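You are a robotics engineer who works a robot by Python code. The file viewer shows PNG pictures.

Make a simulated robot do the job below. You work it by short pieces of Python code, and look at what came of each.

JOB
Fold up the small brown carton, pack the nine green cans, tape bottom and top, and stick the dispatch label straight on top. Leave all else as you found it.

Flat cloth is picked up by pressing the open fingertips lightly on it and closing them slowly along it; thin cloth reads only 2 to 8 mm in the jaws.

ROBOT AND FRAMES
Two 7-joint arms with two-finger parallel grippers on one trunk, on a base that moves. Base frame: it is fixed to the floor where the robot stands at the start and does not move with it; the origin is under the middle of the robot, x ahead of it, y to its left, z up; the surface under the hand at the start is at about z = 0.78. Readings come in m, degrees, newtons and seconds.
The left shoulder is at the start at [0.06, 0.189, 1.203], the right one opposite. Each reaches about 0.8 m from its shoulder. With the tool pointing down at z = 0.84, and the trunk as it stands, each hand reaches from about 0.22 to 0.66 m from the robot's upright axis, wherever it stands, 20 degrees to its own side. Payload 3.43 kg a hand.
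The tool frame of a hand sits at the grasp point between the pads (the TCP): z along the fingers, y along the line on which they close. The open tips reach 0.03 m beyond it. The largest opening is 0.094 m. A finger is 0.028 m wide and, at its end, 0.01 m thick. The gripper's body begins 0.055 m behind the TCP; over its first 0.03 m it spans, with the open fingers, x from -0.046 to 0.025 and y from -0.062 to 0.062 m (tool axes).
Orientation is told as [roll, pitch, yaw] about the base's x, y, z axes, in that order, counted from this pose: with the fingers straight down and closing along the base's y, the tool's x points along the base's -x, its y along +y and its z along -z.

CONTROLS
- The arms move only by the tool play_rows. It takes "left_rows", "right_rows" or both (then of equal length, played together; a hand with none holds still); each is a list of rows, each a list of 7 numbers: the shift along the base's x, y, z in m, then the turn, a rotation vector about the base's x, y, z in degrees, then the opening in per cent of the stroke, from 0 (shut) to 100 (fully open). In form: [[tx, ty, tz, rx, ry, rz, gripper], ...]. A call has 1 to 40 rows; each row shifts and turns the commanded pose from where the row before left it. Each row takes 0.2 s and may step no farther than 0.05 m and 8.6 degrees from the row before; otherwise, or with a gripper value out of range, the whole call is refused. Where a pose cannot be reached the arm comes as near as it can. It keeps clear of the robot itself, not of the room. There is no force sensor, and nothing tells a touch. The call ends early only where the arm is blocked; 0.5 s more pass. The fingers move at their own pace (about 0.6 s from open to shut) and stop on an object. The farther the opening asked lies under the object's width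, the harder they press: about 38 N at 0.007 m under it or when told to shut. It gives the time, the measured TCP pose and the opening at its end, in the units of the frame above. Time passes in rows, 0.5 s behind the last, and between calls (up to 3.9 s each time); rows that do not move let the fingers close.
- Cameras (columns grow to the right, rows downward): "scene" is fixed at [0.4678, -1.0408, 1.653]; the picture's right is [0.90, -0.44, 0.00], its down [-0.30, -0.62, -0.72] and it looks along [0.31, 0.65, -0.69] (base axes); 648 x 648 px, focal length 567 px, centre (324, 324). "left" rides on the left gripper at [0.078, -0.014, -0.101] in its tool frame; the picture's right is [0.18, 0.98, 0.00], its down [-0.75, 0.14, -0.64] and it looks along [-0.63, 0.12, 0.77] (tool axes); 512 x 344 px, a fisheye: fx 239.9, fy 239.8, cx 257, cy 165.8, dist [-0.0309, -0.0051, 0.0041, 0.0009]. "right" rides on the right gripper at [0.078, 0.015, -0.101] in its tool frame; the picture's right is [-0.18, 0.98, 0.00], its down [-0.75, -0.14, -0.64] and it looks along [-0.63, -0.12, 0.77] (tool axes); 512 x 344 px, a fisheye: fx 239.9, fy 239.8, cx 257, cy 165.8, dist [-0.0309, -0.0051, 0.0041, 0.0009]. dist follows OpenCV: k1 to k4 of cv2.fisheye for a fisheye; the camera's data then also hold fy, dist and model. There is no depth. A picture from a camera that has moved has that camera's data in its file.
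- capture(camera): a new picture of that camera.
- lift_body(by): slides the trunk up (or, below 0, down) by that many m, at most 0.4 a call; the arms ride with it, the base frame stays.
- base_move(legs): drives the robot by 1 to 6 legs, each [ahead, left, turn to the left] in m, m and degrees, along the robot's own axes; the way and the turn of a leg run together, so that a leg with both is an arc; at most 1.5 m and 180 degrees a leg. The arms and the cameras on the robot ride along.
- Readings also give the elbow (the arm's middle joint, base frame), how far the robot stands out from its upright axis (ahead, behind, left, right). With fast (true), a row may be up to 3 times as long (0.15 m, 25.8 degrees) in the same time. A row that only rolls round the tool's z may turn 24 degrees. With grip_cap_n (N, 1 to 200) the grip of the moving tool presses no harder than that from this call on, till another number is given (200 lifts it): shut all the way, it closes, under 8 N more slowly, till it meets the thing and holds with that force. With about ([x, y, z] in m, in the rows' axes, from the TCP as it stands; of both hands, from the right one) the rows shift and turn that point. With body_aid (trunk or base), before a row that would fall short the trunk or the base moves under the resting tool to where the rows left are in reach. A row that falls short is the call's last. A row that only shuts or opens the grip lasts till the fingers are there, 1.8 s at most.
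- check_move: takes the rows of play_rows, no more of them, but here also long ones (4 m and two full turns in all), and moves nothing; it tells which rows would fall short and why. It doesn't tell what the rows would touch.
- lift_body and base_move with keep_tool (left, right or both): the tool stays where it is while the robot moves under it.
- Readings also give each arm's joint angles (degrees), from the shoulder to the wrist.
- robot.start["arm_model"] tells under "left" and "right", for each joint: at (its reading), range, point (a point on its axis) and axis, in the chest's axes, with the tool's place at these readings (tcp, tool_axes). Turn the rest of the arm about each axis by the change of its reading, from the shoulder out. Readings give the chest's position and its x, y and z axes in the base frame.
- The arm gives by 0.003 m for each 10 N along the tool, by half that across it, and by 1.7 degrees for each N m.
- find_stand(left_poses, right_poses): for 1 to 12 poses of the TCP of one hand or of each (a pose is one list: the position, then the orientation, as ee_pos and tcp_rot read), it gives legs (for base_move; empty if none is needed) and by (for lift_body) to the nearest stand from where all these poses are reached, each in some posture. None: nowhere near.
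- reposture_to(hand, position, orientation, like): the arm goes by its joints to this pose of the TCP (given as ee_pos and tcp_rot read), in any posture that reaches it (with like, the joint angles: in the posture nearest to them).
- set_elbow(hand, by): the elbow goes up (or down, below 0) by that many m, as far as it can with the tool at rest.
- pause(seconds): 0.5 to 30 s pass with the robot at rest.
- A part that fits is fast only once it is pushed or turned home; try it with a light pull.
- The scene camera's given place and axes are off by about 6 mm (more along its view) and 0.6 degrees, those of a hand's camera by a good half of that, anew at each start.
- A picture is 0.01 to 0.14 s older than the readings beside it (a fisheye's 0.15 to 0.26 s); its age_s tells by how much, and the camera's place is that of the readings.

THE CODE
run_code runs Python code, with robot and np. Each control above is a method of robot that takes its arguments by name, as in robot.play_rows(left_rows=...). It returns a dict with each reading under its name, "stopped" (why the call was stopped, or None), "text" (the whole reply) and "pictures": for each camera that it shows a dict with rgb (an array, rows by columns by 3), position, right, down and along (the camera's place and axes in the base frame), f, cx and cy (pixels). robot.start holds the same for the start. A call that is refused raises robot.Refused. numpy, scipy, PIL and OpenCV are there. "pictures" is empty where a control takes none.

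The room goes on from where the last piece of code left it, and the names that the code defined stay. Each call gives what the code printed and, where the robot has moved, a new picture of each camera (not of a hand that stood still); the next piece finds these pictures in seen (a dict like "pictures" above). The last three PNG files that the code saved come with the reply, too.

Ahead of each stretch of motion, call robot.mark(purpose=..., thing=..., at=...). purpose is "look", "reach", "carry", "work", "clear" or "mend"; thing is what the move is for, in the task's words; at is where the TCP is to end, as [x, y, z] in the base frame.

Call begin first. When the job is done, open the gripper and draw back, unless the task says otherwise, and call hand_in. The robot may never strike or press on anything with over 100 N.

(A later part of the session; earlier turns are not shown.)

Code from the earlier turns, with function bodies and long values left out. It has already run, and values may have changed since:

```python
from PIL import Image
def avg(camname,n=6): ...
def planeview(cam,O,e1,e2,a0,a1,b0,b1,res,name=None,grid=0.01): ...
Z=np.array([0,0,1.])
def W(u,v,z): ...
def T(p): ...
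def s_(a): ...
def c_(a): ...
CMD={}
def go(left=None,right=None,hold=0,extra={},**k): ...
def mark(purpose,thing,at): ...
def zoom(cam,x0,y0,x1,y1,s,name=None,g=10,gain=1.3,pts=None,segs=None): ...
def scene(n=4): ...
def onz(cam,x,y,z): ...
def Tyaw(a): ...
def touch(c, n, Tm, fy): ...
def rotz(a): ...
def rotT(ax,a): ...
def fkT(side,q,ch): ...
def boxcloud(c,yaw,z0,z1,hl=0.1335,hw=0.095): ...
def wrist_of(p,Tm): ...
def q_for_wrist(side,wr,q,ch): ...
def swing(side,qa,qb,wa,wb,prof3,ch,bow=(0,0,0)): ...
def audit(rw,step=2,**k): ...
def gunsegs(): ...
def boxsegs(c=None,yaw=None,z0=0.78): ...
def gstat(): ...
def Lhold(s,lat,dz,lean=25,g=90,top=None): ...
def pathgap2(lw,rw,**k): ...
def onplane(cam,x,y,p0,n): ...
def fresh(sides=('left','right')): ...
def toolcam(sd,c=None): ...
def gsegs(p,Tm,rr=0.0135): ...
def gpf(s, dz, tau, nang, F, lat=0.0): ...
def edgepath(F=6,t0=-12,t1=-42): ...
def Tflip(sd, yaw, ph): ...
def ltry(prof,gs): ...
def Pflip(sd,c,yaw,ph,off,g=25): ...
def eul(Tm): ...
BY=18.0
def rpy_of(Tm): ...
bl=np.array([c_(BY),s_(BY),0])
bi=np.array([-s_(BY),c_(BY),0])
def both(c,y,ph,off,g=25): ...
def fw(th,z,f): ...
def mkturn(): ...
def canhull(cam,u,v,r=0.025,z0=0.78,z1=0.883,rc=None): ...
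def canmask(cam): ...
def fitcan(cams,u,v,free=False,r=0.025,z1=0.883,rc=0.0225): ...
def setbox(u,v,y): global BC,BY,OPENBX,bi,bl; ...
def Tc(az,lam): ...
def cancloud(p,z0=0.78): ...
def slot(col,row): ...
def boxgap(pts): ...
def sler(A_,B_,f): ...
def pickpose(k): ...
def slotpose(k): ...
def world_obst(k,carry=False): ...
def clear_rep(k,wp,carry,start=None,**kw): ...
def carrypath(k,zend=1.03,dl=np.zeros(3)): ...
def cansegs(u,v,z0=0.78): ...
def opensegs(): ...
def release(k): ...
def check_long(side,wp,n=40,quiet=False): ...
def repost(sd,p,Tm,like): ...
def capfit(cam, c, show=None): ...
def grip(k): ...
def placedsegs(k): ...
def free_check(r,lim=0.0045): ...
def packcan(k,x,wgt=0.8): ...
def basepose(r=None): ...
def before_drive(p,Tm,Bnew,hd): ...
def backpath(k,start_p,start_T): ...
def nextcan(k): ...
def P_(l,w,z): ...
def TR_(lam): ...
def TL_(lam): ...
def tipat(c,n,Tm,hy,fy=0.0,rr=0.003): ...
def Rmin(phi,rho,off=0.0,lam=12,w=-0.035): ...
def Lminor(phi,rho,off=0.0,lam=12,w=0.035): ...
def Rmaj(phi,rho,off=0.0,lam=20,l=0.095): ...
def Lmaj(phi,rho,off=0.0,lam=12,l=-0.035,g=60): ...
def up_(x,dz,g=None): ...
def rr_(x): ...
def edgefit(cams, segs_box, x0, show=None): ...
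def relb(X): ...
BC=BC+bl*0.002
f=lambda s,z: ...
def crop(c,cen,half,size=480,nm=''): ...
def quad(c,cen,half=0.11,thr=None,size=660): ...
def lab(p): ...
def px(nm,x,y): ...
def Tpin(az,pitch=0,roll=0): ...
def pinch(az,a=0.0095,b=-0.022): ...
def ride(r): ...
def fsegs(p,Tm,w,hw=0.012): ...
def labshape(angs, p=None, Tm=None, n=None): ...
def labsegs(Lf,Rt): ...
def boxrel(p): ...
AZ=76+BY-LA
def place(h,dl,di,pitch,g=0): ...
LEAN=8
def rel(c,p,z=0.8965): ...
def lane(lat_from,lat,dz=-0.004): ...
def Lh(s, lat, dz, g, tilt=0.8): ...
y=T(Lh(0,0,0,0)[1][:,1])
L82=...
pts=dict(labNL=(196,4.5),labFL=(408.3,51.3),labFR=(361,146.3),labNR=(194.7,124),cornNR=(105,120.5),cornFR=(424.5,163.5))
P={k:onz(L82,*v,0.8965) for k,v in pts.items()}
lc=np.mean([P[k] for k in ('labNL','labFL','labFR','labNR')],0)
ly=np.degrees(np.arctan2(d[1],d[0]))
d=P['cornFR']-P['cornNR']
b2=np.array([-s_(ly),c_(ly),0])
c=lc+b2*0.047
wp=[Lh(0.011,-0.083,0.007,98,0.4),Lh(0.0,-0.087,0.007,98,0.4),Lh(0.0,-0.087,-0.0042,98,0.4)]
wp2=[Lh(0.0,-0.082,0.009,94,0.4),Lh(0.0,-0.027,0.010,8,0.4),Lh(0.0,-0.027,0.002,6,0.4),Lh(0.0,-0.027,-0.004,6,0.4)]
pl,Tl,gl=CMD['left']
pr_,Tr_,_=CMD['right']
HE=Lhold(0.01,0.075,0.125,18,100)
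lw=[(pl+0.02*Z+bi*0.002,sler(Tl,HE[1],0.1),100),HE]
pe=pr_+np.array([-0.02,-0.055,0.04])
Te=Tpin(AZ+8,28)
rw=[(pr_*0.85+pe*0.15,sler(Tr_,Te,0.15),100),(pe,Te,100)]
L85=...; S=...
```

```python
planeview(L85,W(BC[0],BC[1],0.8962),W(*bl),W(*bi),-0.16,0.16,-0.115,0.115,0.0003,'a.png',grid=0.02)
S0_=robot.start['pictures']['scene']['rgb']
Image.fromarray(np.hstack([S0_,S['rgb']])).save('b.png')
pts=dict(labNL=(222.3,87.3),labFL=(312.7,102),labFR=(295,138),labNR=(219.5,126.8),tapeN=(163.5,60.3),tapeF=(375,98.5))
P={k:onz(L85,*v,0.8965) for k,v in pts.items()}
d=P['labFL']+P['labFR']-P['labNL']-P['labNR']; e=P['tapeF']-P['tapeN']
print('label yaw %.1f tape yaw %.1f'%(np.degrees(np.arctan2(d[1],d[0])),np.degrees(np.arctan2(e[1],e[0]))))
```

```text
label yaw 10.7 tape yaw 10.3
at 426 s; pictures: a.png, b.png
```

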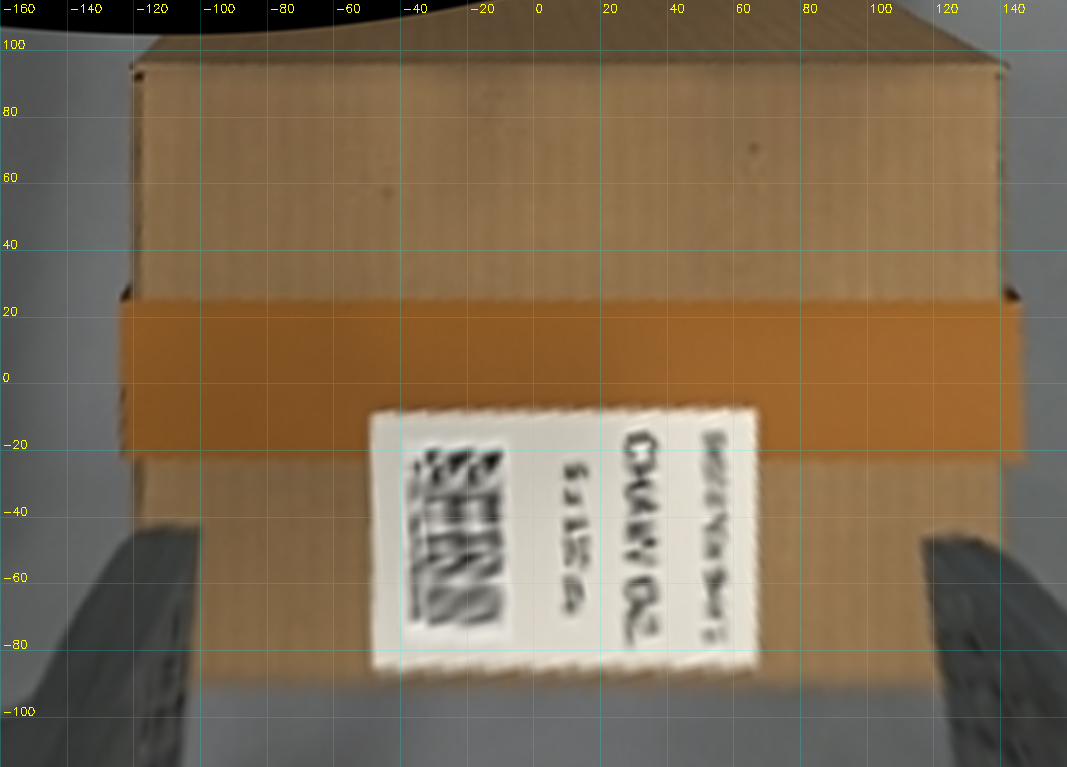

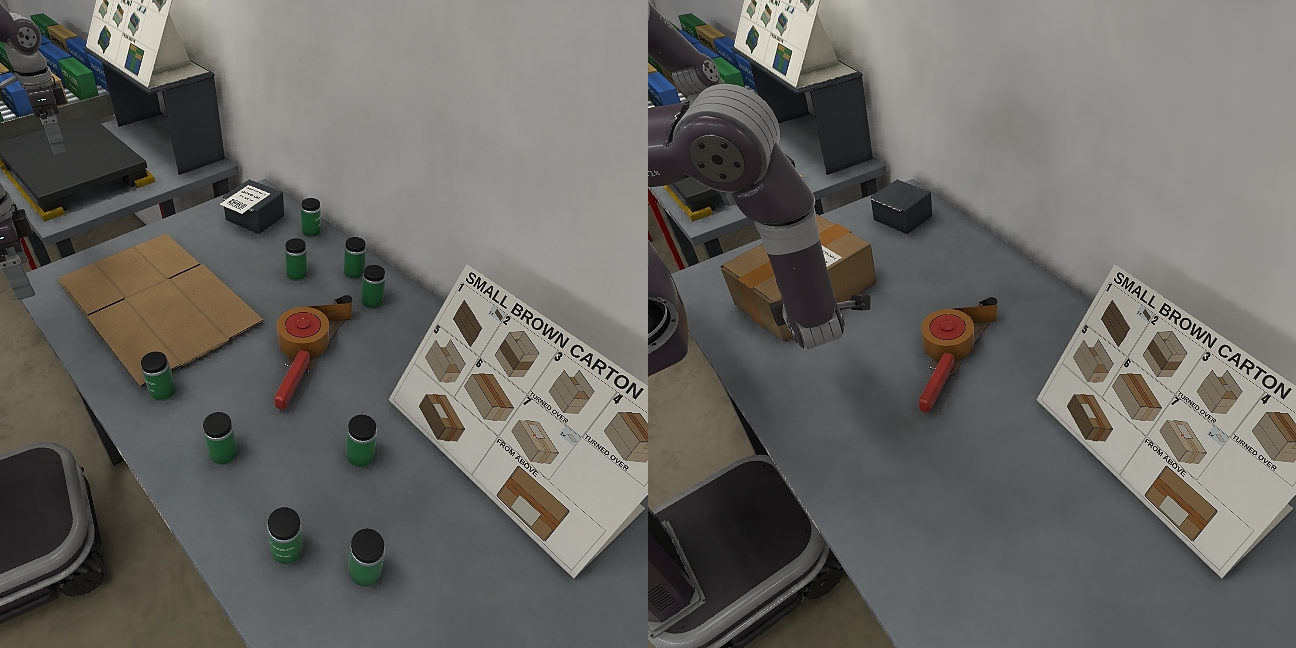

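Request:
hand_in()

```text
Handed in.
```

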